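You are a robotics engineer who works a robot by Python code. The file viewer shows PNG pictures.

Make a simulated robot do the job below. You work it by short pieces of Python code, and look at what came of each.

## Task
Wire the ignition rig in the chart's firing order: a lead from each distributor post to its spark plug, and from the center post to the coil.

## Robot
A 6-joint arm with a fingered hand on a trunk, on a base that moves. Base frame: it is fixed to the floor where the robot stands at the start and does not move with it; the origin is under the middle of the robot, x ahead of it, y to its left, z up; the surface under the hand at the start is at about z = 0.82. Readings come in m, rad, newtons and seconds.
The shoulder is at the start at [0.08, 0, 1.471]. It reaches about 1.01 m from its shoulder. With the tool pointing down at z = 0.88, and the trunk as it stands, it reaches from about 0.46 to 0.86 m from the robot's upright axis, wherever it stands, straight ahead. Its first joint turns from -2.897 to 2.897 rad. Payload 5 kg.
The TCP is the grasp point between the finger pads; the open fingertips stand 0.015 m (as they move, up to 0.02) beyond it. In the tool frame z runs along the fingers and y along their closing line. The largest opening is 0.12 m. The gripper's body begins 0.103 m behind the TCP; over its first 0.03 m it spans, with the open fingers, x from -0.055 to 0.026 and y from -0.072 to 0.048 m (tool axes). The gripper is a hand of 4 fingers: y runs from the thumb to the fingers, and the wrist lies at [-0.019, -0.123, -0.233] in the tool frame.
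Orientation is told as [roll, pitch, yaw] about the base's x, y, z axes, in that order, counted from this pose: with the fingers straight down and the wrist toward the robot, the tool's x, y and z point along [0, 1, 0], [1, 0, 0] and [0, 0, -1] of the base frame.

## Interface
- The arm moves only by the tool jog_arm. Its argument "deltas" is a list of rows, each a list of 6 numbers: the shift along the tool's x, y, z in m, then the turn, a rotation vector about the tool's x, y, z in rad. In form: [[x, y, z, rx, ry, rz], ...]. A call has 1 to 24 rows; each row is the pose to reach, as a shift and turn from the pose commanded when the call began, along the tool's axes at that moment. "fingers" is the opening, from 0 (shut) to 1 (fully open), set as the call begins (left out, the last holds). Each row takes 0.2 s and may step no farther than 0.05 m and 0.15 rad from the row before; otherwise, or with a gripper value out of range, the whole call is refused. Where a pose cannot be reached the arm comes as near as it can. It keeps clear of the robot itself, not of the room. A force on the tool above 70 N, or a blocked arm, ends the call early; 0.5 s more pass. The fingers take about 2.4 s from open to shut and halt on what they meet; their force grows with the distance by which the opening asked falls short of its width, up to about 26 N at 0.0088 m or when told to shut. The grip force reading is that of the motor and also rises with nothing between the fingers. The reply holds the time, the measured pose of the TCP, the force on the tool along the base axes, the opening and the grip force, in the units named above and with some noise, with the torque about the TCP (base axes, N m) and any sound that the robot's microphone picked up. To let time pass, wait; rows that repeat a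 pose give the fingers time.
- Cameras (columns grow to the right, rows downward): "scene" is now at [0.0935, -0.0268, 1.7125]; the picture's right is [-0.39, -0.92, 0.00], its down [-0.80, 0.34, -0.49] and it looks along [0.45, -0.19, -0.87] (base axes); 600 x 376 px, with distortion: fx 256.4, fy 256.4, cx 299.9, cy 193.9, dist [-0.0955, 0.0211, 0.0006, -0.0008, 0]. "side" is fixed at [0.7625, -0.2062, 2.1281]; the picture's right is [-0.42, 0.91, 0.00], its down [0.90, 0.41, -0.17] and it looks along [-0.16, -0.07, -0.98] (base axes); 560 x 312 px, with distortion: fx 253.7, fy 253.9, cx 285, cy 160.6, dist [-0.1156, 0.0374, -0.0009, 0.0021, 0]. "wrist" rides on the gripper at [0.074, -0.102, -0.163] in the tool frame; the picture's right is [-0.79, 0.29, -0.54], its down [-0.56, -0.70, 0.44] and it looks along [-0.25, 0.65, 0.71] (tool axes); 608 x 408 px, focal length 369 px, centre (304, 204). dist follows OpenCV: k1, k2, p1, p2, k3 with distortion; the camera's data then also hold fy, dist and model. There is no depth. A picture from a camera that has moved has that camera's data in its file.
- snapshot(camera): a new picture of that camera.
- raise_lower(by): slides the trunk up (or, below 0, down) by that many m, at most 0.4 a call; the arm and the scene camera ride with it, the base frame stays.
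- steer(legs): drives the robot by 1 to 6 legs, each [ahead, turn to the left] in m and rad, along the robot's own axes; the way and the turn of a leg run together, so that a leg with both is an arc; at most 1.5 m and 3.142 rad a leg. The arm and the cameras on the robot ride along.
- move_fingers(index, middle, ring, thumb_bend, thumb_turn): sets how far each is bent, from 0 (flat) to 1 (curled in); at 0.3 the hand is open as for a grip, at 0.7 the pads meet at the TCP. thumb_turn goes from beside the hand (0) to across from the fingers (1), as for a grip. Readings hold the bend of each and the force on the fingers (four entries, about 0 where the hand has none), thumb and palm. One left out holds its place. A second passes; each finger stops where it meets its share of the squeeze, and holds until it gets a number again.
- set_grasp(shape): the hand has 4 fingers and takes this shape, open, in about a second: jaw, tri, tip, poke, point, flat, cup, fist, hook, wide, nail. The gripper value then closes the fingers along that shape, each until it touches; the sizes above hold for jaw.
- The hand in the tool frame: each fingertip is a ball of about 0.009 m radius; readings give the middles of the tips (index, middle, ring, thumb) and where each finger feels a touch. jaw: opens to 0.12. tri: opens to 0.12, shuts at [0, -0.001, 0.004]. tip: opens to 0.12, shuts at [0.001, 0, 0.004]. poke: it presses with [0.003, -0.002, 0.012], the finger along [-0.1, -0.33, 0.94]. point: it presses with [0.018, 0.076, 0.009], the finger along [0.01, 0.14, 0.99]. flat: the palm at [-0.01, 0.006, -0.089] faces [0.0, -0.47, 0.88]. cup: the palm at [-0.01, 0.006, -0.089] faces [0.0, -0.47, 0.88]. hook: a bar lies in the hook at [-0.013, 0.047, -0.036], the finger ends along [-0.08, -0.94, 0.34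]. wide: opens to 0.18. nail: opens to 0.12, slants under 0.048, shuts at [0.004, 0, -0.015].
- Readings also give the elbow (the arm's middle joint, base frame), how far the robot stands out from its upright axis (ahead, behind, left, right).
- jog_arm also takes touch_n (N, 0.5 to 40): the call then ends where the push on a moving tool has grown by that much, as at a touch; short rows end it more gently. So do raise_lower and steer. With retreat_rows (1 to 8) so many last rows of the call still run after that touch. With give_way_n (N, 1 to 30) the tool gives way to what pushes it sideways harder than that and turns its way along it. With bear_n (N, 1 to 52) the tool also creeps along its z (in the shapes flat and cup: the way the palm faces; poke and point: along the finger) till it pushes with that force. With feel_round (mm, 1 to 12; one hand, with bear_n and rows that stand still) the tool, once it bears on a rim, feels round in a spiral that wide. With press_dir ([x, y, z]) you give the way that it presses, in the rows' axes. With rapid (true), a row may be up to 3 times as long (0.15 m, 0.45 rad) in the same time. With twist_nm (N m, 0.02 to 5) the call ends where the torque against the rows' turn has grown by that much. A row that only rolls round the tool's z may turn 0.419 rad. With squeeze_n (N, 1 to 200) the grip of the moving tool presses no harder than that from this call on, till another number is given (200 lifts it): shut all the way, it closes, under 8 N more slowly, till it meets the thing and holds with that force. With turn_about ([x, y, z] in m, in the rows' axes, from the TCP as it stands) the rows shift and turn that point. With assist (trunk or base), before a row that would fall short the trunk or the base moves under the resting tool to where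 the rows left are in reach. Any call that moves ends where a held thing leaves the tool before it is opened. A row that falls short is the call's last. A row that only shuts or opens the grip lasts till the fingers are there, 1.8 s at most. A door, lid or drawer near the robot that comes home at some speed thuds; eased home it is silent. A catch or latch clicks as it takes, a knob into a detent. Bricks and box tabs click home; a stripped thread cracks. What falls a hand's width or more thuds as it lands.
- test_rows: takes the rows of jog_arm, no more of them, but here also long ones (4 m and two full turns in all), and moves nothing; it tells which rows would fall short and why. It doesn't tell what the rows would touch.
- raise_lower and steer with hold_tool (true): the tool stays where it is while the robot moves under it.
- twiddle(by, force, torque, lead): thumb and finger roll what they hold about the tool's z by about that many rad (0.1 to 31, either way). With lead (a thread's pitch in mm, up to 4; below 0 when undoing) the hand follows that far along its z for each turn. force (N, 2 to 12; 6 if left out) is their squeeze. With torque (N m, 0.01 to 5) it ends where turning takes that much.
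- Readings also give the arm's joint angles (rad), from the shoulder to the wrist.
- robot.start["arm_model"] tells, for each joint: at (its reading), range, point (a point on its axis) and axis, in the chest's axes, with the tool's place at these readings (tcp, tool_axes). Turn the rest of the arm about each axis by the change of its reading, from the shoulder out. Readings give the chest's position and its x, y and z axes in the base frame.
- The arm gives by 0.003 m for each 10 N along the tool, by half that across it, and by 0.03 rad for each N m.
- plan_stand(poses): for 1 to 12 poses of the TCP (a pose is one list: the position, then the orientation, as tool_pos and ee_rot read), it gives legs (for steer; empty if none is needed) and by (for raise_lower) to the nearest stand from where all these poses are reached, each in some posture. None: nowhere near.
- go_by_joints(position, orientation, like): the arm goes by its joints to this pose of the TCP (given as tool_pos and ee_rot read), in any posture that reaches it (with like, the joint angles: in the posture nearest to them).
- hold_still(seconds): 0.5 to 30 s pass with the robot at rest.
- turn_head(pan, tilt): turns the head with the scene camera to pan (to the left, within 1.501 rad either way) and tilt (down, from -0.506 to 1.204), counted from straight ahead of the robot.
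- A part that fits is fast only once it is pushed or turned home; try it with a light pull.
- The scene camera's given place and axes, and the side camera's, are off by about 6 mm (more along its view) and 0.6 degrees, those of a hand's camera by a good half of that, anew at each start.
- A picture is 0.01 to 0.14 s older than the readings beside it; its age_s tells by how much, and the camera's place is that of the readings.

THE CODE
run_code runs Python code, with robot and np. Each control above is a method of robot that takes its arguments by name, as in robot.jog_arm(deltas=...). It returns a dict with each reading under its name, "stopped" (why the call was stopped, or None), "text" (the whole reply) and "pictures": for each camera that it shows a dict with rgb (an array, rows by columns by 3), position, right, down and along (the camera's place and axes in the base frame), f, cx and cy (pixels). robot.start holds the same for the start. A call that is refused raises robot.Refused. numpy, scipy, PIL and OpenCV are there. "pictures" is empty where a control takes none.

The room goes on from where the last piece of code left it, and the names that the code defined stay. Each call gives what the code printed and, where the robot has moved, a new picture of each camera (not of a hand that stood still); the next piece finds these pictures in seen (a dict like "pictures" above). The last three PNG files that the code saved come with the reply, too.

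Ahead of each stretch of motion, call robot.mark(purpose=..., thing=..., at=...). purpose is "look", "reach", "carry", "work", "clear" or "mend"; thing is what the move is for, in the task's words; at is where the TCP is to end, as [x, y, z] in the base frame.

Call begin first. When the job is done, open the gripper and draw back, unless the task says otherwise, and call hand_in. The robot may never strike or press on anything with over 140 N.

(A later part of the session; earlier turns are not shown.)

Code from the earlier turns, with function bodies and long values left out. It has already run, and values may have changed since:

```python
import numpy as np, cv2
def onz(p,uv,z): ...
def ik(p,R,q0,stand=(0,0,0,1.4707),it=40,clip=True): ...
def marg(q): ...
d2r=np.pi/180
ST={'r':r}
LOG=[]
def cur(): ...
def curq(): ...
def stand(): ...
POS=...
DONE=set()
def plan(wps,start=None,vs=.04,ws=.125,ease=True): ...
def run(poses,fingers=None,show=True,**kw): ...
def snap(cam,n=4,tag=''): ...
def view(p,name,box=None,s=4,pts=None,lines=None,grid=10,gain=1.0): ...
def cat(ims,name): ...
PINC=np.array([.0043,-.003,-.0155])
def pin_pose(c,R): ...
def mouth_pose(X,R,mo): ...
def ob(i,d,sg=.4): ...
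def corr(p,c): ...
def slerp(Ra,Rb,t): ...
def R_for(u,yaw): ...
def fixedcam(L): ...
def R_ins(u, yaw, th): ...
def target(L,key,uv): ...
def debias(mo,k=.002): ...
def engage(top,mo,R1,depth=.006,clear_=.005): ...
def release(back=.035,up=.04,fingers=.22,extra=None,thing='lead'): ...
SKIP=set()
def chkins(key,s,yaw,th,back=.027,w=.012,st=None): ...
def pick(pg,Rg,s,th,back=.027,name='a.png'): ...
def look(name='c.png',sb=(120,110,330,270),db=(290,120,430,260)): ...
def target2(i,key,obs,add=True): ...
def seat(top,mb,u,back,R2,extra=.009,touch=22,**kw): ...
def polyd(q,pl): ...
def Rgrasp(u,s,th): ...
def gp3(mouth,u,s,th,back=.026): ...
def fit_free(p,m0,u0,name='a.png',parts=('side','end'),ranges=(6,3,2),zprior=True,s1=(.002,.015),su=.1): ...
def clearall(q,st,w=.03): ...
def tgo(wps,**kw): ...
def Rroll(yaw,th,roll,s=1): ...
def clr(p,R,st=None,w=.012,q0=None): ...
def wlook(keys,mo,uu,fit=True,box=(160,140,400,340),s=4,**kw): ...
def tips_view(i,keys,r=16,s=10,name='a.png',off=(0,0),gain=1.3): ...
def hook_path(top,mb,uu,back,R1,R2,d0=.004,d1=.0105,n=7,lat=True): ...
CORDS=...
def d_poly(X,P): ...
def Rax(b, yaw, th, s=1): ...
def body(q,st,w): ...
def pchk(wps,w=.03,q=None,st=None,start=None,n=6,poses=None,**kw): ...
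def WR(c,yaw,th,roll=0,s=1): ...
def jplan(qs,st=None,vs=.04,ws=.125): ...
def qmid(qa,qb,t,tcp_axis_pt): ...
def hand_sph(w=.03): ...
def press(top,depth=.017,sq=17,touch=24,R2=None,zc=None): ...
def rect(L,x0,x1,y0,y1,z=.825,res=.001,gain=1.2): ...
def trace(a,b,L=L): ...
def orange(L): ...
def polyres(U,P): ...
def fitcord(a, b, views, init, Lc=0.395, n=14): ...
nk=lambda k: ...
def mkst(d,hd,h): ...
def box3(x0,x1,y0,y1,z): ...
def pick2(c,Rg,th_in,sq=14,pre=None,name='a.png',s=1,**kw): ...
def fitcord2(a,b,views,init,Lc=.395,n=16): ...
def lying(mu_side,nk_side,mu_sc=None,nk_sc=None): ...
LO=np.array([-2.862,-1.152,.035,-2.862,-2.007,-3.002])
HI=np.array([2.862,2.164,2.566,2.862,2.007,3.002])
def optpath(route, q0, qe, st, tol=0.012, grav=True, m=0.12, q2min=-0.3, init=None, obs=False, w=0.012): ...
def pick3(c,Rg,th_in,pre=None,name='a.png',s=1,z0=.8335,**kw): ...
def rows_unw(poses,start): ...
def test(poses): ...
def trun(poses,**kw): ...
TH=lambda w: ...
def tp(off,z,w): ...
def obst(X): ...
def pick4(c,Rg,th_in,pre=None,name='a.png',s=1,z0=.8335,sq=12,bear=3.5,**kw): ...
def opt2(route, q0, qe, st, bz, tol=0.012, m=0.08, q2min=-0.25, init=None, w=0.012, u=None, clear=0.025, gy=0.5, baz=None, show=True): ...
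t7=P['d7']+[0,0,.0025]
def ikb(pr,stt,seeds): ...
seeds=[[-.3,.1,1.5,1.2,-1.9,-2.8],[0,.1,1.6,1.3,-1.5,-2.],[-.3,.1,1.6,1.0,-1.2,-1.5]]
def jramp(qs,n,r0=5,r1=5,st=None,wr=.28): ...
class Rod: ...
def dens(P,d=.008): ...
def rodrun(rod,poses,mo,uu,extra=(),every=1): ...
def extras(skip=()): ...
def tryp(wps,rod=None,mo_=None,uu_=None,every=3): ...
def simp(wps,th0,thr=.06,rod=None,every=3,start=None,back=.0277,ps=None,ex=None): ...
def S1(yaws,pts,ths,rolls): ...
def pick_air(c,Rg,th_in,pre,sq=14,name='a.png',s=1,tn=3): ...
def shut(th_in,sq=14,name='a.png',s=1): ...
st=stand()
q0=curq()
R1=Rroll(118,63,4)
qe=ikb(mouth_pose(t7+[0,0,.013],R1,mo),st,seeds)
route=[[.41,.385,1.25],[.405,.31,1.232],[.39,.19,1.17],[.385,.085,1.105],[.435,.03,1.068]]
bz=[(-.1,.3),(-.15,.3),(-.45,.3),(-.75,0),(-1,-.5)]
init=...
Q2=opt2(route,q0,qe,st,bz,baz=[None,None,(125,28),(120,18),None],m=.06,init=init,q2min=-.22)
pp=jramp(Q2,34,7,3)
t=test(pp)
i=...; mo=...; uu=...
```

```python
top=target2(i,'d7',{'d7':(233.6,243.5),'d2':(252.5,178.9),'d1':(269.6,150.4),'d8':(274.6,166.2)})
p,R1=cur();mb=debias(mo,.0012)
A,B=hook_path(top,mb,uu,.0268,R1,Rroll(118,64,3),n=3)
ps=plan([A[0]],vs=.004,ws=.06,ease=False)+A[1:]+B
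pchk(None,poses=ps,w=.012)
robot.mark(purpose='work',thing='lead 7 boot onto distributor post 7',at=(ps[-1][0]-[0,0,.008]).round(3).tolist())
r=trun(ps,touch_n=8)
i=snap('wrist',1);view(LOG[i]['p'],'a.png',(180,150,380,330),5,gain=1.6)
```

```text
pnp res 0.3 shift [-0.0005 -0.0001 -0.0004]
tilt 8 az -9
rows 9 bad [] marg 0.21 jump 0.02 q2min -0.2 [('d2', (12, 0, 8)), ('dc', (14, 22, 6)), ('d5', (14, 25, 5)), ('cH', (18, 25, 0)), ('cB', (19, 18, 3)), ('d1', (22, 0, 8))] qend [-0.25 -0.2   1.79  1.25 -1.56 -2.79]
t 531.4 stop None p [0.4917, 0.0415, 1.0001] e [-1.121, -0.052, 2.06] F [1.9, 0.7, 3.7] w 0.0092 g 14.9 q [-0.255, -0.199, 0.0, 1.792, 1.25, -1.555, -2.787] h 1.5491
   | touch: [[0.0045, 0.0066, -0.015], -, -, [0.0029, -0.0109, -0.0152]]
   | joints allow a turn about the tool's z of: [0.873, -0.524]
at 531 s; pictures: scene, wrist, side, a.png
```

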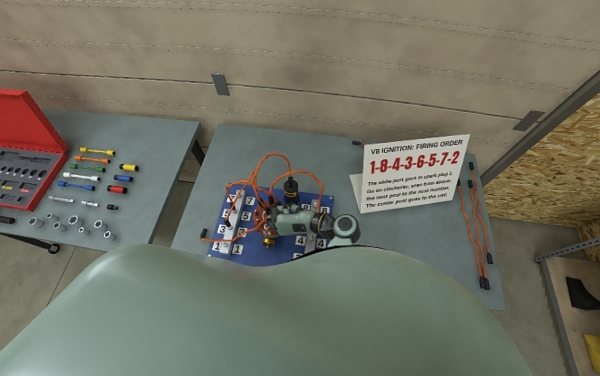

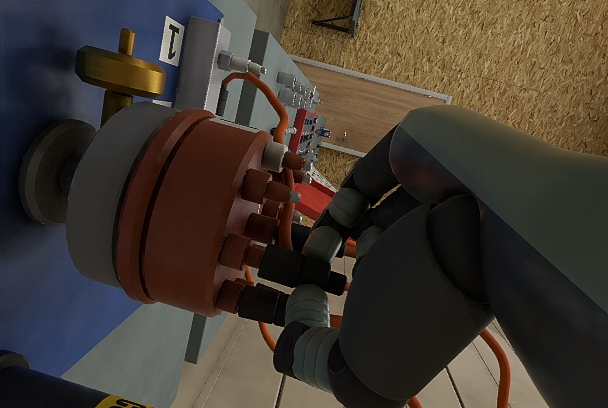

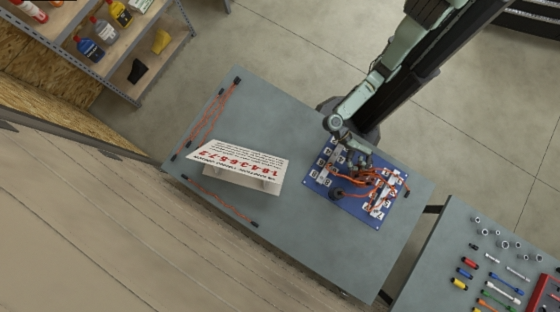

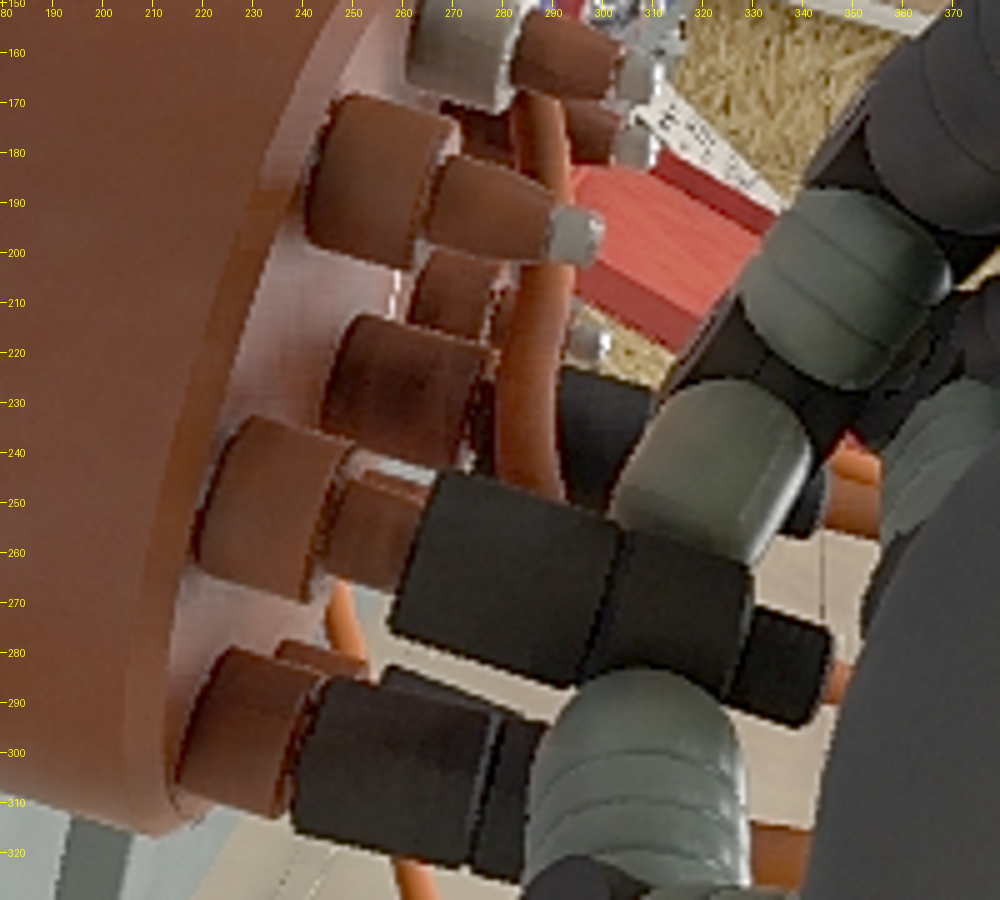

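```python
import inspect
print(top, cur())
```

```text
[0.4758 0.0298 0.9845] (array([0.4917, 0.0415, 1.0001]), array([[-0.4058, -0.4693,  0.7843],
       [-0.163 ,  0.8815,  0.4431],
       [-0.8993,  0.052 , -0.4342]]))
at 531 s; pictures: none, as the robot has not moved
```

```python
robot.mark(purpose='work',thing='lead 7 boot onto its distributor post',at=[0.4917,0.0415,0.992])
r=press(top,depth=.016)
```

```text
pinch-top [0.0032 0.0014 0.0194]
rows 7 bad [] marg 0.17 jump 0.01 q2min -0.2 [('d2', (-1, 0, 6)), ('d1', (13, 20, 6)), ('dc', (15, 24, 0))] qend [-0.25 -0.2   1.75  1.25 -1.55 -2.83]
t 533.2 stop None p [0.4883, 0.0401, 0.9877] e [-1.122, -0.05, 2.06] F [1.9, 0.5, 16.9] w 0.0092 g 17.2 q [-0.248, -0.202, 0.0, 1.759, 1.25, -1.55, -2.826] h 1.5487
   | touch: [[0.0046, 0.0065, -0.0145], -, -, [-0.0007, -0.0109, -0.0178]]
   | joints allow a turn about the tool's z of: [0.873, -0.349]
   | heard: snap
at 533 s; pictures: scene, wrist, side
```

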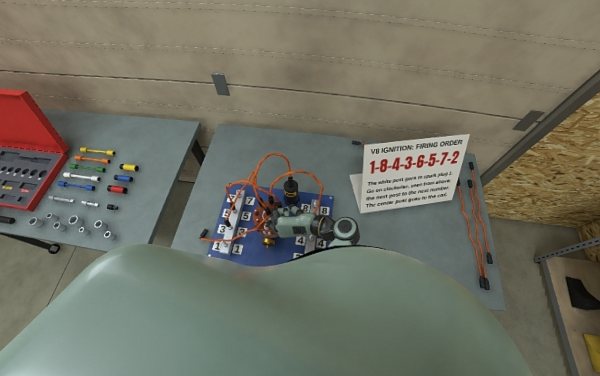

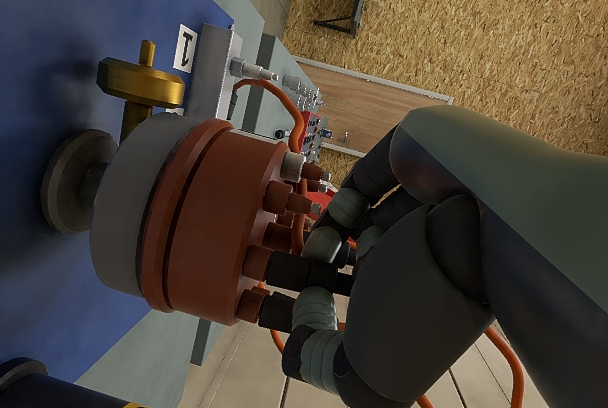

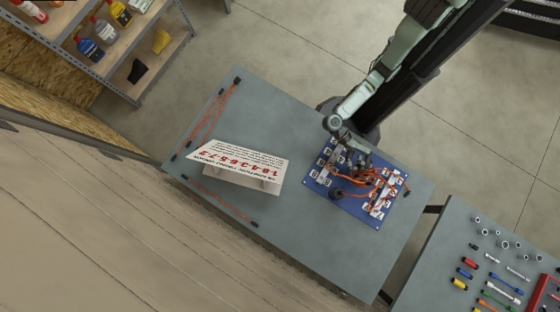

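```python
DONE.add('d7');SKIP.clear()
i1,i2=look('c.png',sb=(170,140,370,280),db=(300,120,440,240))
i=snap('wrist',2);view(LOG[i]['p'],'a.png',(160,80,520,408),2.6,grid=40,gain=1.5)
print(CORDS.keys())
p,R=cur();print(p+np.array(ST['r']['fingertips'])@R.T)
```

```text
dict_keys(['A', 'B', 'C', 'H'])
[[0.469  0.043  0.9908]
 [0.4385 0.009  1.0281]
 [0.443  0.0067 1.0511]
 [0.4842 0.0168 0.9961]]
at 533 s; pictures: c.png, a.png
```

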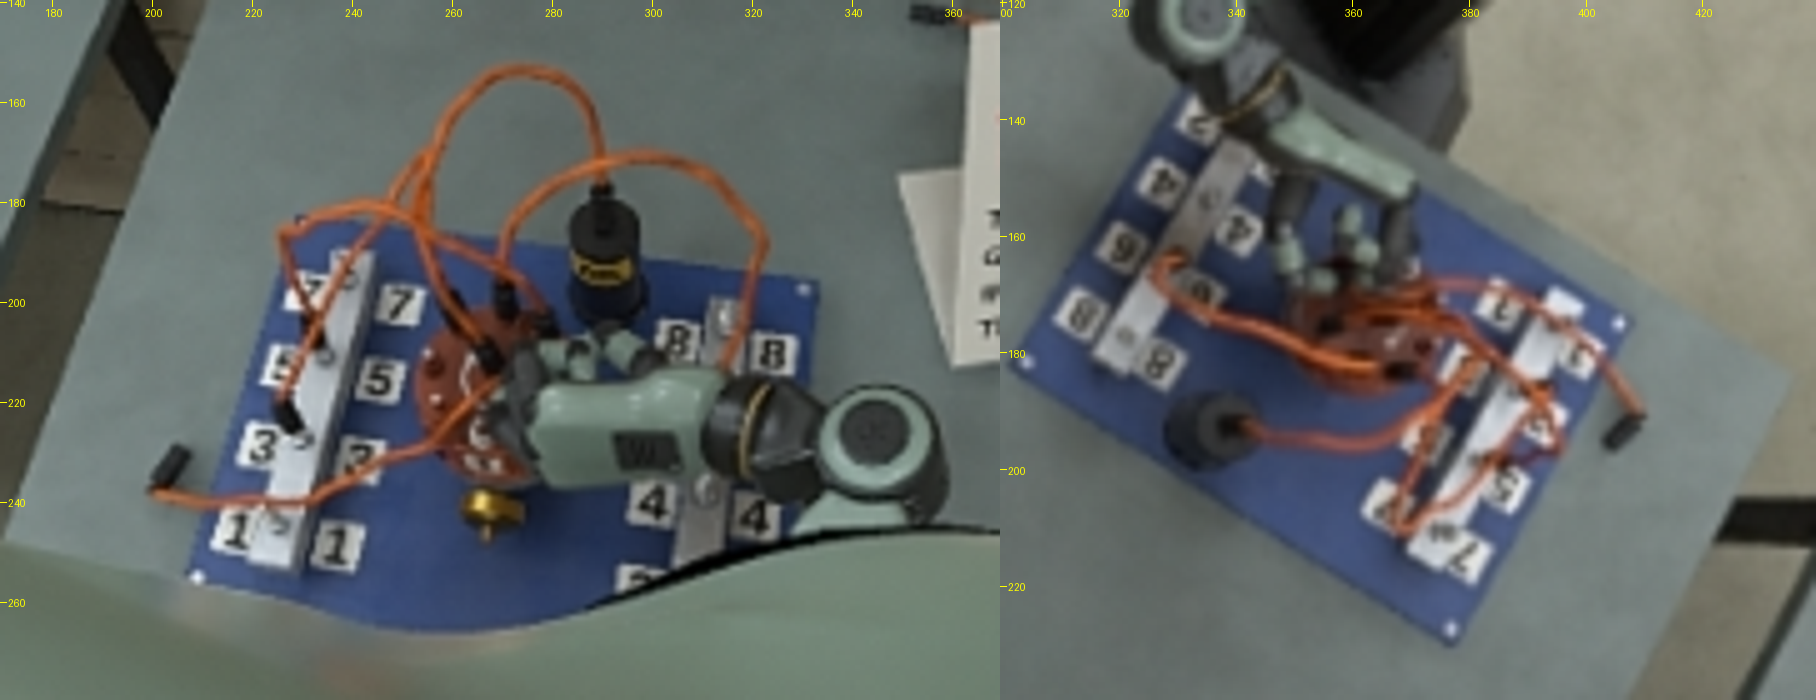

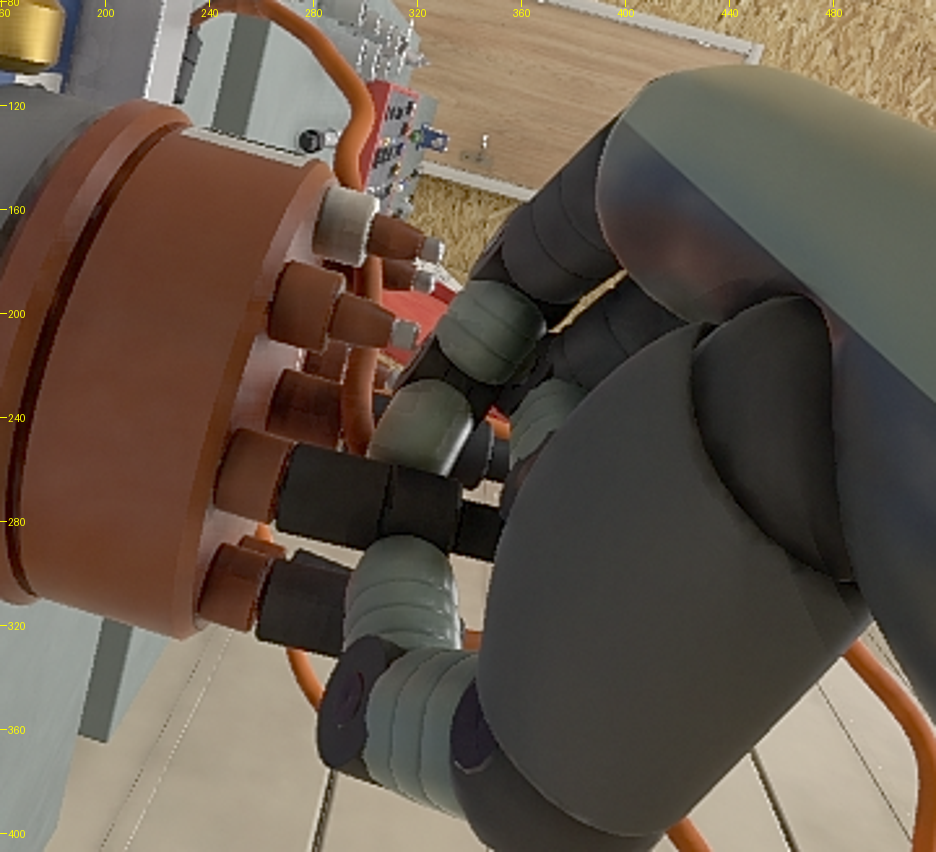

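```python
S,D=fixedcam(LOG[i1]),fixedcam(LOG[i2])
a=view(LOG[i1]['p'],None,(190,220,222,246),22,grid=5);b=view(LOG[i2]['p'],None,(392,178,424,204),22,grid=5);cat([a,b],'a.png')
for k,v in CORDS.items(): print(k,np.array(v)[::2].round(3).tolist())
print(LO,HI)
```

```text
A [[0.47, 0.235, 0.932], [0.521, 0.221, 0.929], [0.571, 0.202, 0.934], [0.612, 0.175, 0.952], [0.634, 0.147, 0.989], [0.619, 0.13, 1.035], [0.573, 0.121, 1.055], [0.531, 0.11, 1.031]]
B [[0.483, 0.075, 1.015], [0.491, 0.1, 1.061], [0.516, 0.112, 1.105], [0.556, 0.101, 1.137], [0.597, 0.073, 1.149], [0.618, 0.032, 1.128], [0.622, 0.01, 1.083], [0.616, 0.004, 1.03]]
C [[0.528, 0.069, 1.009], [0.549, 0.054, 1.065], [0.565, 0.012, 1.105], [0.567, -0.047, 1.11], [0.559, -0.091, 1.069], [0.537, -0.105, 1.015], [0.512, -0.093, 0.959]]
H [[0.51, 0.039, 1.009], [0.502, 0.05, 1.062], [0.5, 0.079, 1.108], [0.517, 0.124, 1.128], [0.529, 0.173, 1.108], [0.537, 0.208, 1.067], [0.541, 0.219, 1.014], [0.54, 0.223, 0.959]]
[-2.862 -1.152  0.035 -2.862 -2.007 -3.002] [2.862 2.164 2.566 2.862 2.007 3.002]
at 533 s; pictures: a.png
```

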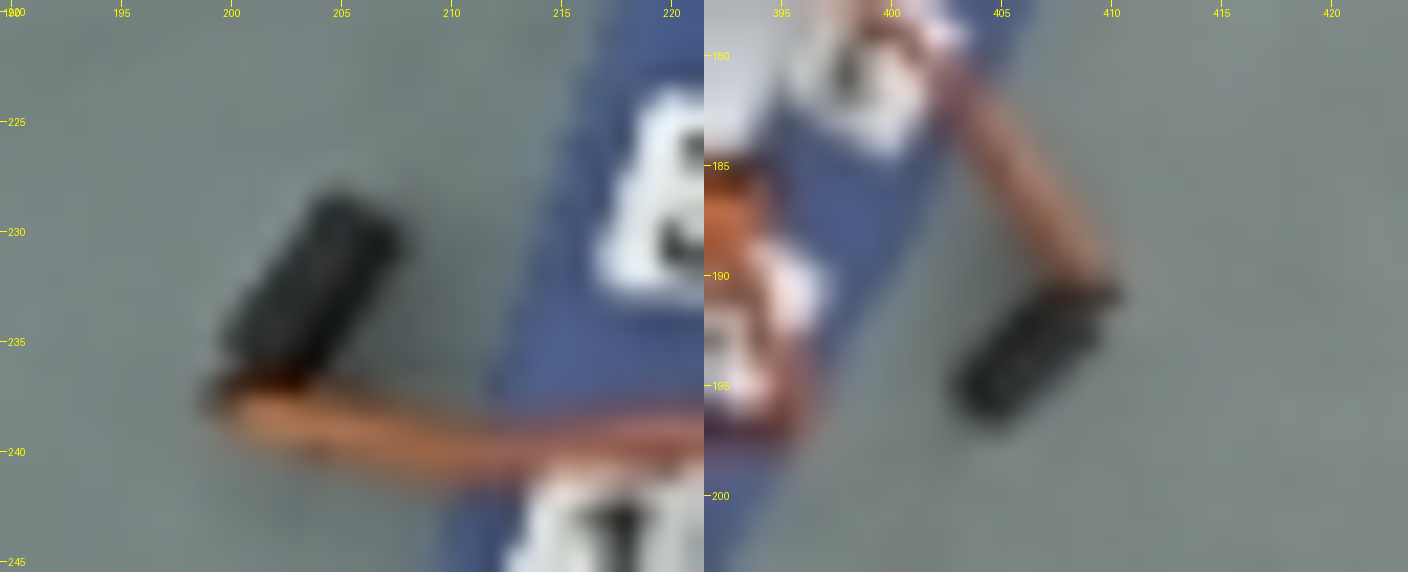

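```python
xm,um=lying((403.7,196.0),(409.6,190.6),(206.2,229.3),(200.3,237.8))
print(onz(D,(403.7,196.0),.829),onz(S,(206.2,229.3),.829),onz(D,(409.6,190.6),.829),onz(S,(200.3,237.8),.829))
print(stand())
st=stand()
seeds=[curq(),[-.9,.3,1.6,1.2,-1.2,-.5],[-.9,.3,1.6,-1.2,-1.2,.5],[-.9,.3,1.6,0,-1.2,0],[-.9,.3,1.6,0,1,0],[-1,.5,1,-1.5,-1.5,1.5]]
az=np.arctan2(um[1],um[0])/d2r
for h in (1.549,1.48,1.42):
  st_=(st[0],st[1],st[2],h)
  for th in (-45,-35,-28):
    q=ikb(WR(xm-um*.027+[0,0,.004],az-90,th),st_,seeds);print(h,'pick',th,None if q is None else (q.round(2),round(marg(q),2)))
  for yaw in (-40,-20,0,20,50):
    for th in (45,55,62):
        q=ikb(WR(np.array(POS['p7'])+[0,0,.012],yaw,th),st_,seeds)
        if q is not None: print('   p7',yaw,th,q.round(2),round(marg(q),2))
```

```text
[0.4724 0.3415 0.829 ] az -26 len 0.042
[0.4723 0.3413 0.829 ] [0.4725 0.3418 0.829 ] [0.433  0.3608 0.829 ] [0.4366 0.3594 0.829 ]
(0.0273, -0.0199, np.float64(-0.6023697498511853), 1.5487)
1.549 pick -45 None
1.549 pick -35 None
1.549 pick -28 None
   p7 0 45 [-1.42  0.62  0.61 -1.   -1.38  0.83] 0.57
   p7 20 45 [-1.41  0.37  1.04 -0.99 -1.18  0.47] 0.83
   p7 20 55 [-1.45  0.45  0.83 -1.16 -1.23  0.56] 0.78
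   p7 20 62 [-1.48  0.53  0.62 -1.28 -1.26  0.65] 0.58
   p7 50 45 [-1.3   0.15  1.36 -0.72 -0.75 -0.11] 1.21
   p7 50 55 [-1.36  0.15  1.27 -1.02 -0.75  0.08] 1.24
   p7 50 62 [-1.4   0.16  1.19 -1.24 -0.77  0.22] 1.15
1.48 pick -45 None
1.48 pick -35 None
1.48 pick -28 None
   p7 -20 45 [-1.39  0.83  0.42  2.24  1.64 -2.16] 0.37
   p7 0 45 [-1.42  0.53  0.99 -0.97 -1.54  0.59] 0.47
   p7 0 55 [-1.45  0.64  0.72 -1.09 -1.56  0.64] 0.45
   p7 0 62 [-1.47  0.79  0.34 -1.16 -1.54  0.77] 0.31
   p7 20 45 [-1.41  0.34  1.29 -0.93 -1.31  0.28] 0.7
   p7 20 55 [-1.45  0.38  1.15 -1.09 -1.34  0.32] 0.67
   p7 20 62 [-1.48  0.42  1.02 -1.2  -1.36  0.36] 0.65
   p7 50 45 [-1.3   0.13  1.58 -0.6  -0.92 -0.28] 0.99
   p7 50 55 [-1.36  0.12  1.51 -0.86 -0.87 -0.16] 1.05
   p7 50 62 [-1.4   0.12  1.45 -1.05 -0.86 -0.05] 1.12
1.42 pick -45 None
1.42 pick -35 None
1.42 pick -28 None
   p7 -20 45 [-1.39  0.72  0.81 -0.94 -1.81  0.76] 0.2
   p7 -20 55 [-1.41  0.95  0.27 -0.98 -1.75  0.9 ] 0.24
   p7 0 45 [-1.42  0.51  1.19 -0.97 -1.64  0.43] 0.37
   p7 0 55 [-1.45  0.58  0.99 -1.09 -1.66  0.44] 0.34
   p7 0 62 [-1.47  0.64  0.82 -1.17 -1.67  0.47] 0.33
   p7 20 45 [-1.41  0.34  1.46 -0.9  -1.42  0.14] 0.59
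   p7 20 55 [-1.45  0.37  1.34 -1.06 -1.42  0.16] 0.58
   p7 20 62 [-1.48  0.39  1.24 -1.17 -1.43  0.18] 0.58
   p7 50 45 [-1.3   0.15  1.73 -0.54 -1.06 -0.39] 0.83
   p7 50 55 [-1.36  0.13  1.68 -0.77 -0.99 -0.31] 0.89
   p7 50 62 [-1.4   0.12  1.63 -0.93 -0.95 -0.24] 0.94
at 533 s; pictures: none, as the robot has not moved
```

```python
rng=np.random.default_rng(0)
def allik(pr,st_,n=24):
    out=[]
    for k in range(n):
        s=rng.uniform(LO,HI)*[0,0,0,1,1,1]+[-np.arctan2(pr[0][1]-st_[1],pr[0][0]-st_[0])+st_[2],.3,1.3,0,0,0]
        q,e=ik(*pr,s,st_)
        if e<1e-3 and not any(np.abs(q-o).max()<.05 for o in out): out.append(q)
    return out
cpk=xm-um*.027+[0,0,.004]
for h in (1.549,1.45,1.35):
  st_=(st[0],st[1],st[2],h)
  for s_,yw in ((1,az-90),(-1,az+90)):
    for th in (-45,-30,-15):
        print(h,s_,th,[(q.round(2).tolist(),round(marg(q),2)) for q in allik(WR(cpk,yw,th,0,s_),st_,12)])
```

```text
1.549 1 -45 []
1.549 1 -30 []
1.549 1 -15 []
1.549 -1 -45 [([-1.72, 0.17, 1.06, 2.1, 0.72, -2.76], np.float64(0.24)), ([-1.72, 0.17, 1.06, -1.04, -0.72, 0.38], np.float64(1.03))]
1.549 -1 -30 [([-1.61, 0.14, 1.2, -0.57, -0.67, 0.04], np.float64(1.16))]
1.549 -1 -15 [([-1.48, 0.15, 1.23, -0.09, -0.69, -0.27], np.float64(1.2))]
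1.45 1 -45 []
1.45 1 -30 []
1.45 1 -15 []
1.45 -1 -45 [([-1.72, 0.09, 1.47, -0.8, -0.92, 0.02], np.float64(1.09))]
1.45 -1 -30 [([-1.61, 0.09, 1.56, -0.42, -0.94, -0.16], np.float64(1.01)), ([-1.61, 0.09, 1.56, 2.72, 0.94, 2.98], np.float64(0.02))]
1.45 -1 -15 [([-1.48, 0.11, 1.57, -0.07, -1.0, -0.31], np.float64(0.99))]
1.35 1 -45 []
1.35 1 -30 []
1.35 1 -15 []
1.35 -1 -45 [([-1.72, 0.09, 1.76, -0.68, -1.14, -0.21], np.float64(0.81)), ([-1.72, 0.09, 1.76, 2.46, 1.14, 2.94], np.float64(0.07))]
1.35 -1 -30 [([-1.61, 0.11, 1.82, -0.36, -1.21, -0.29], np.float64(0.75)), ([-1.61, 0.11, 1.82, 2.78, 1.21, 2.86], np.float64(0.08))]
1.35 -1 -15 [([-1.48, 0.14, 1.83, -0.06, -1.28, -0.33], np.float64(0.72))]
at 533 s; pictures: none, as the robot has not moved
```

```python
print(PINC)
def cl_all(q,st_,w=.012,n=3,skip=()):
    X,rad=body(q,st_,w);o={k:(round(float((v-rad).min())*1000),int((v-rad).argmin())) for k,v in obst(X).items() if k not in skip}
    return sorted(o.items(),key=lambda kv:kv[1][0])[:n]
c7=np.array(POS['p7'])+[0,0,.008]
for h in (1.549,1.45):
  st_=(st[0],st[1],st[2],h)
  for yaw in (-90,-60,-30,0,30,60,90,120,150):
    for th in (15,30,45):
        qs=allik(WR(c7,yaw,th,0,-1),st_,6)
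        if qs:
            q=max(qs,key=marg);print(h,yaw,th,q.round(2),round(marg(q),2),cl_all(q,st_,skip=('p7',)))
```

```text
[ 0.0043 -0.003  -0.0155]
1.549 -90 15 [-1.35  0.64  0.66 -0.62 -1.61  2.47] 0.39 [('cA', (-8, 7)), ('cH', (-5, 9)), ('p5', (5, 8))]
1.549 -90 30 [-1.41  0.53  0.78  2.36  1.54 -0.47] 0.46 [('cA', (-8, 7)), ('p5', (-3, 8)), ('cH', (-3, 8))]
1.549 -90 45 [-1.46  0.48  0.73  2.17  1.46 -0.19] 0.55 [('cA', (-9, 8)), ('p5', (-8, 8)), ('cH', (-5, 8))]
1.549 -60 15 [-1.33  0.37  1.13 -0.69 -1.43  1.94] 0.57 [('cH', (-32, 11)), ('cA', (-7, 6)), ('p5', (13, 11))]
1.549 -60 30 [-1.35  0.24  1.23 -0.79 -1.25  2.15] 0.76 [('cH', (-30, 12)), ('cA', (-6, 6)), ('p5', (-2, 5))]
1.549 -60 45 [-1.37  0.16  1.23  2.16  1.05 -0.68] 0.7 [('cH', (-18, 5)), ('p5', (-17, 5)), ('cap', (-5, 9))]
1.549 -30 15 [-1.23  0.21  1.36 -0.54 -1.12  1.37] 0.88 [('cH', (-20, 14)), ('cA', (-5, 6)), ('p5', (-2, 4))]
1.549 -30 30 [-1.19  0.1   1.42 -0.5  -0.85  1.49] 1.14 [('p5', (-5, 4)), ('cH', (-5, 4)), ('cA', (-2, 6))]
1.549 -30 45 [-1.14  0.03  1.39 -0.52 -0.53  1.66] 1.18 [('cap', (-13, 11)), ('cA', (-9, 4)), ('d4', (-8, 14))]
1.549 0 15 [-1.07  0.16  1.42 -0.11 -0.9   0.6 ] 1.1 [('cH', (-35, 15)), ('cB', (-26, 15)), ('cA', (-23, 9))]
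1.549 0 30 [-0.97  0.12  1.4   0.24 -0.73  0.43] 1.17 [('cH', (-46, 15)), ('cB', (-40, 15)), ('cA', (-39, 14))]
1.549 0 45 [-0.88  0.11  1.29  0.72 -0.61  0.12] 1.26 [('cH', (-51, 15)), ('d7', (-45, 15)), ('d5', (-43, 15))]
1.549 30 15 [-0.93  0.25  1.31  0.4  -0.97 -0.24] 1.03 [('cB', (-46, 15)), ('cA', (-37, 14)), ('cH', (-34, 26))]
1.549 30 30 [-0.83  0.3   1.15  0.72 -1.   -0.38] 1.0 [('cC', (-51, 15)), ('cA', (-21, 13)), ('cH', (-14, 27))]
1.549 30 45 [-0.75  0.38  0.9   1.04 -1.05 -0.54] 0.87 [('coil', (-40, 15)), ('cB', (-37, 15)), ('cC', (-12, 15))]
1.549 60 15 [-0.86  0.44  1.01  0.66 -1.2  -0.87] 0.81 [('cB', (-35, 15)), ('cA', (-27, 13)), ('cC', (-5, 27))]
1.549 60 30 [-0.8   0.63  0.59  0.86 -1.24 -0.97] 0.56 [('cB', (-29, 27)), ('cC', (-20, 28)), ('cA', (-19, 13))]
1.549 90 15 [-0.87  0.87  0.21 -2.4   1.23  1.61] 0.17 [('cB', (-29, 28)), ('cA', (-14, 4)), ('cC', (38, 16))]
1.45 -90 15 [-1.35  0.57  1.1  -0.66 -1.9   2.26] 0.11 [('cA', (-8, 7)), ('cH', (-5, 9)), ('p5', (5, 8))]
1.45 -90 30 [-1.41  0.46  1.2  -0.81 -1.79  2.43] 0.22 [('cA', (-8, 7)), ('p5', (-3, 8)), ('cH', (-3, 8))]
1.45 -90 45 [-1.46  0.38  1.2  -0.97 -1.67  2.65] 0.34 [('cA', (-9, 8)), ('p5', (-8, 8)), ('cH', (-5, 8))]
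1.45 -60 15 [-1.33  0.36  1.44 -0.69 -1.66  1.75] 0.34 [('cH', (-32, 11)), ('cA', (-7, 6)), ('p5', (13, 11))]
1.45 -60 30 [-1.35  0.23  1.55 -0.75 -1.46  1.94] 0.55 [('cH', (-30, 12)), ('cA', (-6, 6)), ('p5', (-2, 5))]
1.45 -60 45 [-1.37  0.12  1.57  2.27  1.24 -0.94] 0.59 [('cH', (-18, 5)), ('p5', (-17, 5)), ('cap', (-5, 9))]
1.45 -30 15 [-1.23  0.21  1.64 -0.5  -1.37  1.22] 0.63 [('cH', (-20, 14)), ('cA', (-5, 6)), ('p5', (-2, 4))]
1.45 -30 30 [-1.19  0.09  1.72 -0.41 -1.11  1.33] 0.85 [('p5', (-5, 4)), ('cH', (-5, 4)), ('cA', (-2, 6))]
1.45 -30 45 [-1.14 -0.    1.72 -0.35 -0.8   1.46] 0.85 [('cap', (-13, 11)), ('cA', (-9, 4)), ('d4', (-8, 14))]
1.45 0 15 [-1.07  0.17  1.7  -0.1  -1.19  0.56] 0.82 [('cH', (-35, 15)), ('cB', (-26, 15)), ('cA', (-23, 9))]
1.45 0 30 [-0.97  0.11  1.69  0.19 -1.02  0.51] 0.87 [('cH', (-46, 15)), ('cB', (-40, 15)), ('cA', (-39, 14))]
1.45 0 45 [-0.88  0.07  1.63  0.53 -0.86  0.38] 0.94 [('cH', (-51, 15)), ('d7', (-45, 15)), ('d5', (-43, 15))]
1.45 30 15 [-0.93  0.25  1.59  0.35 -1.24 -0.12] 0.76 [('cB', (-46, 15)), ('cA', (-37, 14)), ('cH', (-36, 26))]
1.45 30 30 [-0.83  0.27  1.48  0.63 -1.24 -0.17] 0.77 [('cC', (-51, 15)), ('cH', (-22, 27)), ('cA', (-21, 13))]
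1.45 30 45 [-0.75  0.31  1.31  0.91 -1.24 -0.24] 0.77 [('coil', (-40, 15)), ('cB', (-37, 15)), ('cC', (-12, 15))]
1.45 60 15 [-0.86  0.42  1.34  0.62 -1.44 -0.68] 0.56 [('cB', (-35, 15)), ('cA', (-27, 13)), ('cH', (-27, 29))]
1.45 60 30 [-0.8   0.53  1.09 -2.34  1.5   2.46] 0.51 [('cC', (-36, 28)), ('cB', (-21, 26)), ('cA', (-19, 13))]
1.45 60 45 [-0.75  0.67  0.7   0.97 -1.53 -0.75] 0.48 [('cB', (-35, 28)), ('cC', (-24, 30)), ('coil', (-14, 28))]
1.45 90 15 [-0.87  0.64  0.96  0.69 -1.64 -1.18] 0.37 [('cB', (-18, 28)), ('cH', (-17, 32)), ('cA', (-14, 4))]
at 533 s; pictures: none, as the robot has not moved
```

```python
for d in (0.034,-0.06,0.11):
 for h in (1.549,1.45,1.35,1.25):
  st_=mkst(d,-34.5,h);row=[]
  for th in (-42,-30):
    q=np.array([-1.3,.4,1.2,0,-1.5,1.5]);best=None
    for yaw in range(-20,-130,-5):
        qs=allik(WR(cpk,yaw,th),st_,5) if best is None else [x for x in [ikb(WR(cpk,yaw,th),st_,[best[1]])] if x is not None]
        qs=[x for x in qs if marg(x)>.04]
        if not qs: break
        best=(yaw,max(qs,key=marg))
    row.append((th,best and (best[0],best[1].round(2).tolist())))
  print(d,h,row)
```

```text
0.034 1.549 [(-42, (-65, [-1.85, 0.52, 0.4, 2.14, 1.26, -0.0])), (-30, (-65, [-1.8, 0.51, 0.54, -0.82, -1.33, 2.83]))]
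0.034 1.45 [(-42, (-75, [-1.85, 0.4, 0.95, -0.89, -1.64, 2.88])), (-30, (-90, [-1.78, 0.62, 0.68, -0.66, -1.77, 2.95]))]
0.034 1.35 [(-42, (-85, [-1.84, 0.45, 1.17, -0.9, -1.94, 2.77])), (-30, (-75, [-1.8, 0.41, 1.33, -0.81, -1.93, 2.46]))]
0.034 1.25 [(-42, (-70, [-1.85, 0.34, 1.63, -1.02, -1.94, 2.31])), (-30, (-60, [-1.79, 0.35, 1.72, -0.89, -1.96, 2.01]))]
-0.06 1.549 [(-42, (-60, [-1.64, 0.34, 0.72, -1.07, -1.12, 2.87])), (-30, (-70, [-1.62, 0.52, 0.51, -0.86, -1.26, 2.79]))]
-0.06 1.45 [(-42, (-85, [-1.67, 0.47, 0.84, -0.89, -1.61, 2.91])), (-30, (-95, [-1.61, 0.63, 0.65, -0.69, -1.71, 2.9]))]
-0.06 1.35 [(-42, (-100, [-1.65, 0.56, 0.98, -0.86, -1.95, 2.89])), (-30, (-90, [-1.61, 0.5, 1.18, -0.79, -1.95, 2.56]))]
-0.06 1.25 [(-42, (-80, [-1.67, 0.39, 1.57, -1.01, -1.92, 2.33])), (-30, (-70, [-1.62, 0.39, 1.66, -0.89, -1.95, 2.03]))]
0.11 1.549 [(-42, (-55, [-1.98, 0.45, 0.53, 2.14, 1.27, -0.07])), (-30, (-60, [-1.94, 0.55, 0.45, -0.81, -1.34, 2.89]))]
0.11 1.45 [(-42, (-85, [-1.97, 0.69, 0.44, 2.38, 1.7, 0.1])), (-30, (-80, [-1.92, 0.58, 0.75, -0.68, -1.77, 2.91]))]
0.11 1.35 [(-42, (-75, [-1.98, 0.42, 1.21, -0.92, -1.92, 2.74])), (-30, (-70, [-1.93, 0.43, 1.3, -0.81, -1.96, 2.5]))]
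0.11 1.25 [(-42, (-60, [-1.99, 0.32, 1.67, -1.01, -1.92, 2.28])), (-30, (-50, [-1.93, 0.33, 1.75, -0.89, -1.95, 1.98]))]
at 533 s; pictures: none, as the robot has not moved
```

```python
CORDS['D']=fitcord2(nk('d7'),np.array([.435,.36,.832]),[(S,[(268,214),(262,220),(255,228),(245,232),(232,238),(220,240),(208,239)],.003),(D,[(372,168),(380,168),(390,171),(400,179),(405,185)],.003)],[(.465,.06,.985),(.447,.1,.98),(.43,.17,.94),(.425,.25,.88)])
print(CORDS['D'].round(3).tolist())
for h in (1.40,1.42,1.44,1.46):
  st_=(st[0],st[1],st[2],h);row=[]
  for th in (-40,-35,-30,-26):
    best=(-60,ikb(WR(cpk,-60,th),st_,[[-1.8,.4,1.1,-.8,-1.6,2.4]]))
    for yaw in range(-62,-130,-2):
        x=ikb(WR(cpk,yaw,th),st_,[best[1]])
        if x is None or marg(x)<.05: break
        best=(yaw,x)
    row.append((th,best[0]))
  print(h,row,best[1].round(2))
  for yaw in (-20,-10,0,10):
    for th in (58,):
        q=ikb(WR(c7,yaw,th),st_,[[-1.45,.6,.9,-1.09,-1.66,.44]])
        if q is not None: print('    p7',yaw,th,q.round(2),round(marg(q),2),cl_all(q,st_,skip=('p7','cD')))
```

```text
cost 3.8
[[0.476, 0.03, 1.009], [0.471, 0.055, 1.006], [0.461, 0.078, 0.999], [0.447, 0.097, 0.987], [0.433, 0.115, 0.974], [0.425, 0.136, 0.961], [0.418, 0.159, 0.949], [0.412, 0.181, 0.936], [0.408, 0.203, 0.923], [0.407, 0.226, 0.909], [0.408, 0.248, 0.896], [0.412, 0.27, 0.882], [0.417, 0.293, 0.869], [0.423, 0.315, 0.857], [0.429, 0.338, 0.844], [0.435, 0.36, 0.832]]
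1.4 [(-40, -88), (-35, -92), (-30, -96), (-26, -94)] [-1.75  0.61  0.87 -0.62 -1.95  2.85]
    p7 -10 58 [-1.44  0.74  0.73 -1.1  -1.78  0.58] 0.23 [('p5', (12, 3)), ('cA', (14, 3)), ('cH', (17, 21))]
    p7 0 58 [-1.46  0.6   0.98 -1.13 -1.69  0.4 ] 0.32 [('p5', (6, 21)), ('cA', (7, 3)), ('cH', (9, 21))]
    p7 10 58 [-1.47  0.48  1.18 -1.13 -1.58  0.26] 0.43 [('p5', (1, 4)), ('cA', (1, 3)), ('cH', (2, 4))]
1.42 [(-40, -86), (-35, -90), (-30, -94), (-26, -96)] [-1.74  0.65  0.73 -0.58 -1.89  2.93]
    p7 -10 58 [-1.44  0.77  0.62 -1.08 -1.74  0.65] 0.27 [('p5', (12, 3)), ('cA', (14, 3)), ('cH', (17, 21))]
    p7 0 58 [-1.46  0.61  0.91 -1.13 -1.66  0.46] 0.34 [('p5', (6, 21)), ('cA', (7, 3)), ('cH', (9, 21))]
    p7 10 58 [-1.47  0.49  1.12 -1.13 -1.55  0.31] 0.46 [('p5', (1, 4)), ('cA', (1, 3)), ('cH', (2, 4))]
1.44 [(-40, -82), (-35, -86), (-30, -90), (-26, -94)] [-1.75  0.66  0.65 -0.59 -1.82  2.95]
    p7 -10 58 [-1.44  0.82  0.44 -1.07 -1.68  0.76] 0.32 [('p5', (12, 3)), ('cA', (14, 3)), ('cH', (17, 21))]
    p7 0 58 [-1.46  0.62  0.82 -1.12 -1.63  0.53] 0.38 [('p5', (6, 21)), ('cA', (7, 3)), ('cH', (9, 21))]
    p7 10 58 [-1.47  0.49  1.05 -1.13 -1.52  0.37] 0.48 [('p5', (1, 4)), ('cA', (1, 3)), ('cH', (2, 4))]
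1.46 [(-40, -78), (-35, -84), (-30, -88), (-26, -90)] [-1.76  0.65  0.61 -0.61 -1.74  2.93]
    p7 0 58 [-1.46  0.65  0.71 -1.12 -1.59  0.6 ] 0.41 [('p5', (6, 21)), ('cA', (7, 3)), ('cH', (9, 21))]
    p7 10 58 [-1.47  0.51  0.97 -1.14 -1.5   0.43] 0.51 [('p5', (1, 4)), ('cA', (1, 3)), ('cH', (2, 4))]
at 533 s; pictures: none, as the robot has not moved
```

```python
H7=1.41;dh=st[3]-H7;st7=(st[0],st[1],st[2],H7)
Rg=Rroll(-93,-32,0);cpk=xm-um*.025+[0,0,.0045]
qpk=ikb(pin_pose(cpk,Rg),st7,[[-1.75,.61,.87,-.62,-1.9,2.85]]);print(qpk.round(2),cl_all(qpk,st7,.034,5))
Rpre=Rroll(-88,-32,0);cpre=cpk+[-.012,.002,.045]
qpre=ikb(pin_pose(cpre,Rpre),st7,[qpk]);print(qpre.round(2),cl_all(qpre,st7,.034,5))
p,R=cur();c0=p+R@PINC;hb=np.array([np.cos(208*d2r),np.sin(208*d2r),0])
out=[pin_pose(c0+[0,0,.004],R),pin_pose(c0+hb*.008+[0,0,.014],R),pin_pose(c0+hb*.022+[0,0,.032],Rroll(116,60,2))]
qo=pchk(None,poses=out,w=.024,n=4)
route=[(.435,.03,1.075),(.42,.09,1.115),(.415,.17,1.12),(.42,.25,1.10),(.43,.32,1.06)]
qs=opt2(route,qo,qpre,st,None,tol=.03,w=.034,clear=.02)
ps=out+jplan(qs)
pchk(None,poses=ps,w=.03)
for k in range(0,len(ps),23): pass
print(test(ps[:24]))
```

```text
[-1.78  0.59  0.83 -0.69 -1.89  2.92] [('cD', (-5, 1)), ('board', (-3, 22)), ('table', (2, 22)), ('railL', (27, 1)), ('p1', (37, 1))]
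[-1.81  0.51  1.11 -0.76 -2.    2.74] [('cD', (15, 23)), ('board', (39, 22)), ('p1', (40, 1)), ('railL', (44, 20)), ('table', (47, 22))]
rows 3 bad [] marg 0.19 jump 0.13 q2min -0.25 [('cD', (0, 24, 1)), ('d7', (2, 6, 0)), ('d2', (7, 18, 0)), ('dc', (13, 24, 0))] qend [-0.22 -0.25  1.94  1.18 -1.61 -2.66]
[-0.25 -0.11  2.    1.18 -1.77 -1.32] [0.436 0.03  1.076] boot [-0.85  0.42 -0.31] g [ 0.01 -0.48  0.88] yaw 75
[-0.48  0.05  1.86  1.15 -1.9  -0.33] [0.423 0.102 1.109] boot [-0.71  0.52  0.47] g [-0.75 -0.09  0.65] yaw 52
[-0.72  0.18  1.84  1.09 -1.92 -0.26] [0.429 0.177 1.134] boot [-0.81  0.41  0.41] g [-0.71 -0.04  0.71] yaw 63
[-1.    0.26  1.78  0.72 -1.93  0.29] [0.421 0.257 1.102] boot [-0.54  0.76  0.35] g [-0.61  0.47  0.63] yaw 48
[-1.39  0.27  1.82 -0.03 -1.93  1.29] [0.433 0.323 1.061] boot [ 0.32  0.94 -0.16] g [-0.15  0.54  0.83] yaw -24
rows 49 bad [] marg 0.0 jump 0.15 q2min -0.25 [('cD', (1, 24, 1)), ('d7', (2, 6, 0)), ('cH', (6, 9, 20)), ('d2', (7, 18, 0)), ('cB', (10, 22, 20)), ('dc', (12, 24, 0))] qend [-1.81  0.51  1.11 -0.76 -2.    2.74]
every row is in reach
at 533 s; pictures: scene, wrist, side
```

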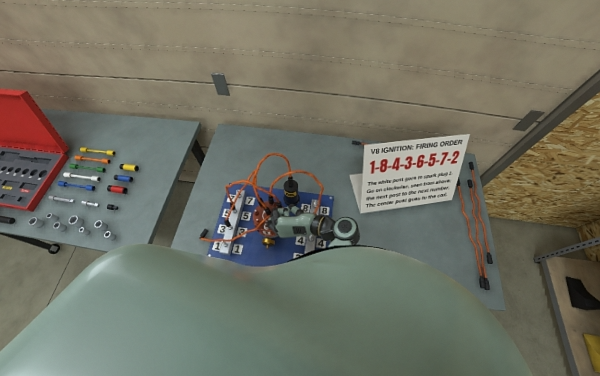

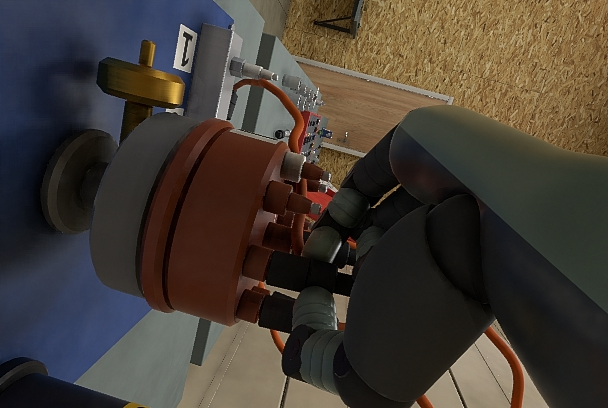

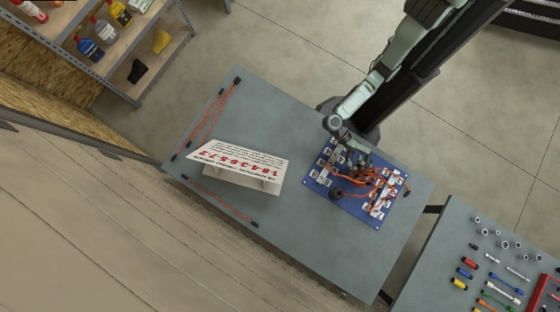

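```python
H7=1.43;dh=st[3]-H7;st7=(st[0],st[1],st[2],H7)
Rg=Rroll(-90,-26,2)
qpk=ikb(pin_pose(cpk,Rg),st7,[[-1.75,.61,.87,-.62,-1.9,2.85]]);print(qpk.round(2),cl_all(qpk,st7,.034,5))
Rpre=Rroll(-84,-28,0);cpre=cpk+[-.012,.002,.04]
qpre=ikb(pin_pose(cpre,Rpre),st7,[qpk]);print(qpre.round(2),cl_all(qpre,st7,.034,5))
q=qo;Q=[qo]
for c,yw,th,ro in [((.43,.02,1.06),98,50,8),((.415,.08,1.085),62,28,12),((.41,.17,1.075),20,5,10),((.415,.27,1.05),-30,-18,6)]:
    q,e=ik(*WR(c,yw,th,ro),q,st);print(q.round(2),round(e,4),round(marg(q),2),cl_all(q,st,.034,3));Q.append(q)
Q.append(qpre)
ps=out+jplan(Q)
pchk(None,poses=ps,w=.03)
```

```text
[-1.76  0.63  0.73 -0.64 -1.85  2.85] [('cD', (-8, 23)), ('board', (1, 22)), ('table', (4, 25)), ('railL', (29, 1)), ('p1', (41, 1))]
[-1.79  0.49  1.09 -0.72 -1.95  2.68] [('cD', (10, 23)), ('board', (38, 22)), ('railL', (41, 20)), ('p1', (41, 1)), ('table', (43, 24))]
[-0.25 -0.39  2.2   1.08 -1.45 -2.24] 0.0 0.37 [('d7', (41, 24)), ('dc', (50, 24)), ('cH', (57, 22))]
[-0.84 -0.47  2.42  0.36 -1.04 -0.99] 0.0 0.14 [('cH', (43, 22)), ('cB', (57, 24)), ('dc', (59, 24))]
[-1.4  -0.27  2.33 -0.4  -1.33  0.38] 0.0 0.24 [('cB', (52, 22)), ('cH', (56, 22)), ('dc', (80, 22))]
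[-1.73 -0.01  1.98 -0.77 -1.66  1.55] 0.0 0.35 [('cH', (69, 20)), ('p3', (82, 24)), ('cA', (113, 24))]
rows 34 bad [] marg 0.06 jump 0.31 q2min -0.47 [('cD', (1, 24, 1)), ('d7', (2, 6, 0)), ('d2', (7, 18, 0)), ('dc', (12, 24, 0)), ('d1', (12, 0, 0)), ('d5', (20, 25, 0))] qend [-1.79  0.49  1.09 -0.72 -1.95  2.68]
at 533 s; pictures: none, as the robot has not moved
```

```python
route=[(.435,.03,1.065),(.425,.10,1.085),(.42,.18,1.075),(.425,.27,1.05)]
init=[[-.35,-.22,2.1,.95,-1.6,-2.0],[-.8,-.22,2.2,.4,-1.45,-.9],[-1.25,-.18,2.2,-.2,-1.45,.3],[-1.6,.05,1.9,-.6,-1.7,1.55]]
qs=opt2(route,qo,qpre,st,None,tol=.04,w=.034,clear=.028,init=init,q2min=-.22,m=.12)
ps=out+jplan(qs)
pchk(None,poses=ps,w=.03);pchk(None,poses=ps[3:],q=qo,w=.034)
print(test(ps[:24]))
```

```text
[-0.48 -0.18  2.24  0.76 -1.73 -1.77] [0.436 0.031 1.064] boot [-0.65 -0.09 -0.76] g [0.48 0.01 0.88] yaw 99
[-0.88 -0.09  2.31  0.35 -1.76 -0.84] [0.422 0.101 1.084] boot [-0.83  0.28 -0.49] g [0.15 0.11 0.98] yaw 69
[-1.21  0.    2.21 -0.07 -1.8   0.23] [0.42  0.18  1.075] boot [-0.39  0.87 -0.31] g [-0.04  0.23  0.97] yaw 21
[-1.53  0.14  1.93 -0.44 -1.89  1.4 ] [0.428 0.273 1.047] boot [ 0.51  0.83 -0.21] g [-0.14  0.22  0.96] yaw -33
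rows 38 bad [] marg 0.06 jump 0.18 q2min -0.25 [('cD', (1, 24, 1)), ('d7', (2, 6, 0)), ('d2', (7, 18, 0)), ('dc', (12, 24, 0)), ('d1', (12, 0, 0)), ('d5', (20, 25, 0))] qend [-1.79  0.49  1.09 -0.72 -1.95  2.68]
rows 35 bad [] marg 0.06 jump 0.18 q2min -0.24 [('d7', (21, 25, 0)), ('cH', (22, 22, 7)), ('cD', (23, 24, 0)), ('cB', (28, 22, 10)), ('d2', (34, 24, 0)), ('dc', (36, 24, 0))] qend [-1.79  0.49  1.09 -0.72 -1.95  2.68]
every row is in reach
at 533 s; pictures: scene, wrist, side
```

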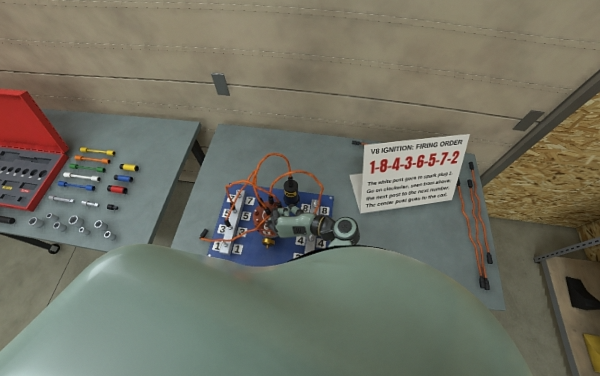

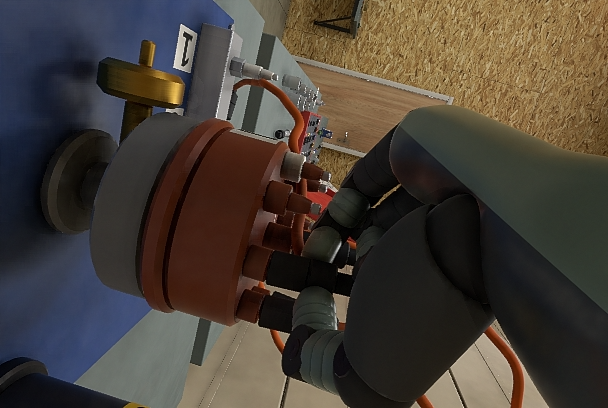

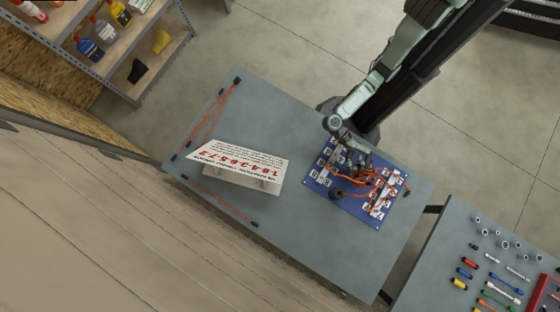

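```python
out=[pin_pose(c0+[0,0,.003],R),pin_pose(c0+[0,0,.004],R),pin_pose(c0+hb*.005+[0,0,.008],R),pin_pose(c0+hb*.013+[0,0,.014],R),pin_pose(c0+hb*.024+[0,0,.028],Rroll(117,60,1))]
qo=pchk(None,poses=out,w=.024,n=4)
robot.mark(purpose='clear',thing='lead 7 boot on its distributor post',at=out[-1][0].tolist())
r=trun(out,fingers=.19,touch_n=6)
i=snap('wrist',2);view(LOG[i]['p'],'a.png',(160,80,520,408),2.6,grid=40,gain=1.5)
```

```text
rows 5 bad [] marg 0.19 jump 0.11 q2min -0.25 [('cD', (0, 24, 2)), ('d7', (2, 6, 1)), ('d2', (6, 18, 0)), ('dc', (13, 24, 0))] qend [-0.22 -0.25  1.93  1.17 -1.62 -2.69]
t 535.4 stop None p [0.4667, 0.0285, 1.0074] e [-1.045, -0.013, 2.041] F [-0.2, 0.6, 0.1] w 0.0234 g 0.0 q [-0.216, -0.253, 0.0, 1.922, 1.171, -1.616, -2.705] h 1.5479
   | joints allow a turn about the tool's z of: [0.349, -0.524]
at 535 s; pictures: scene, wrist, side, a.png
```

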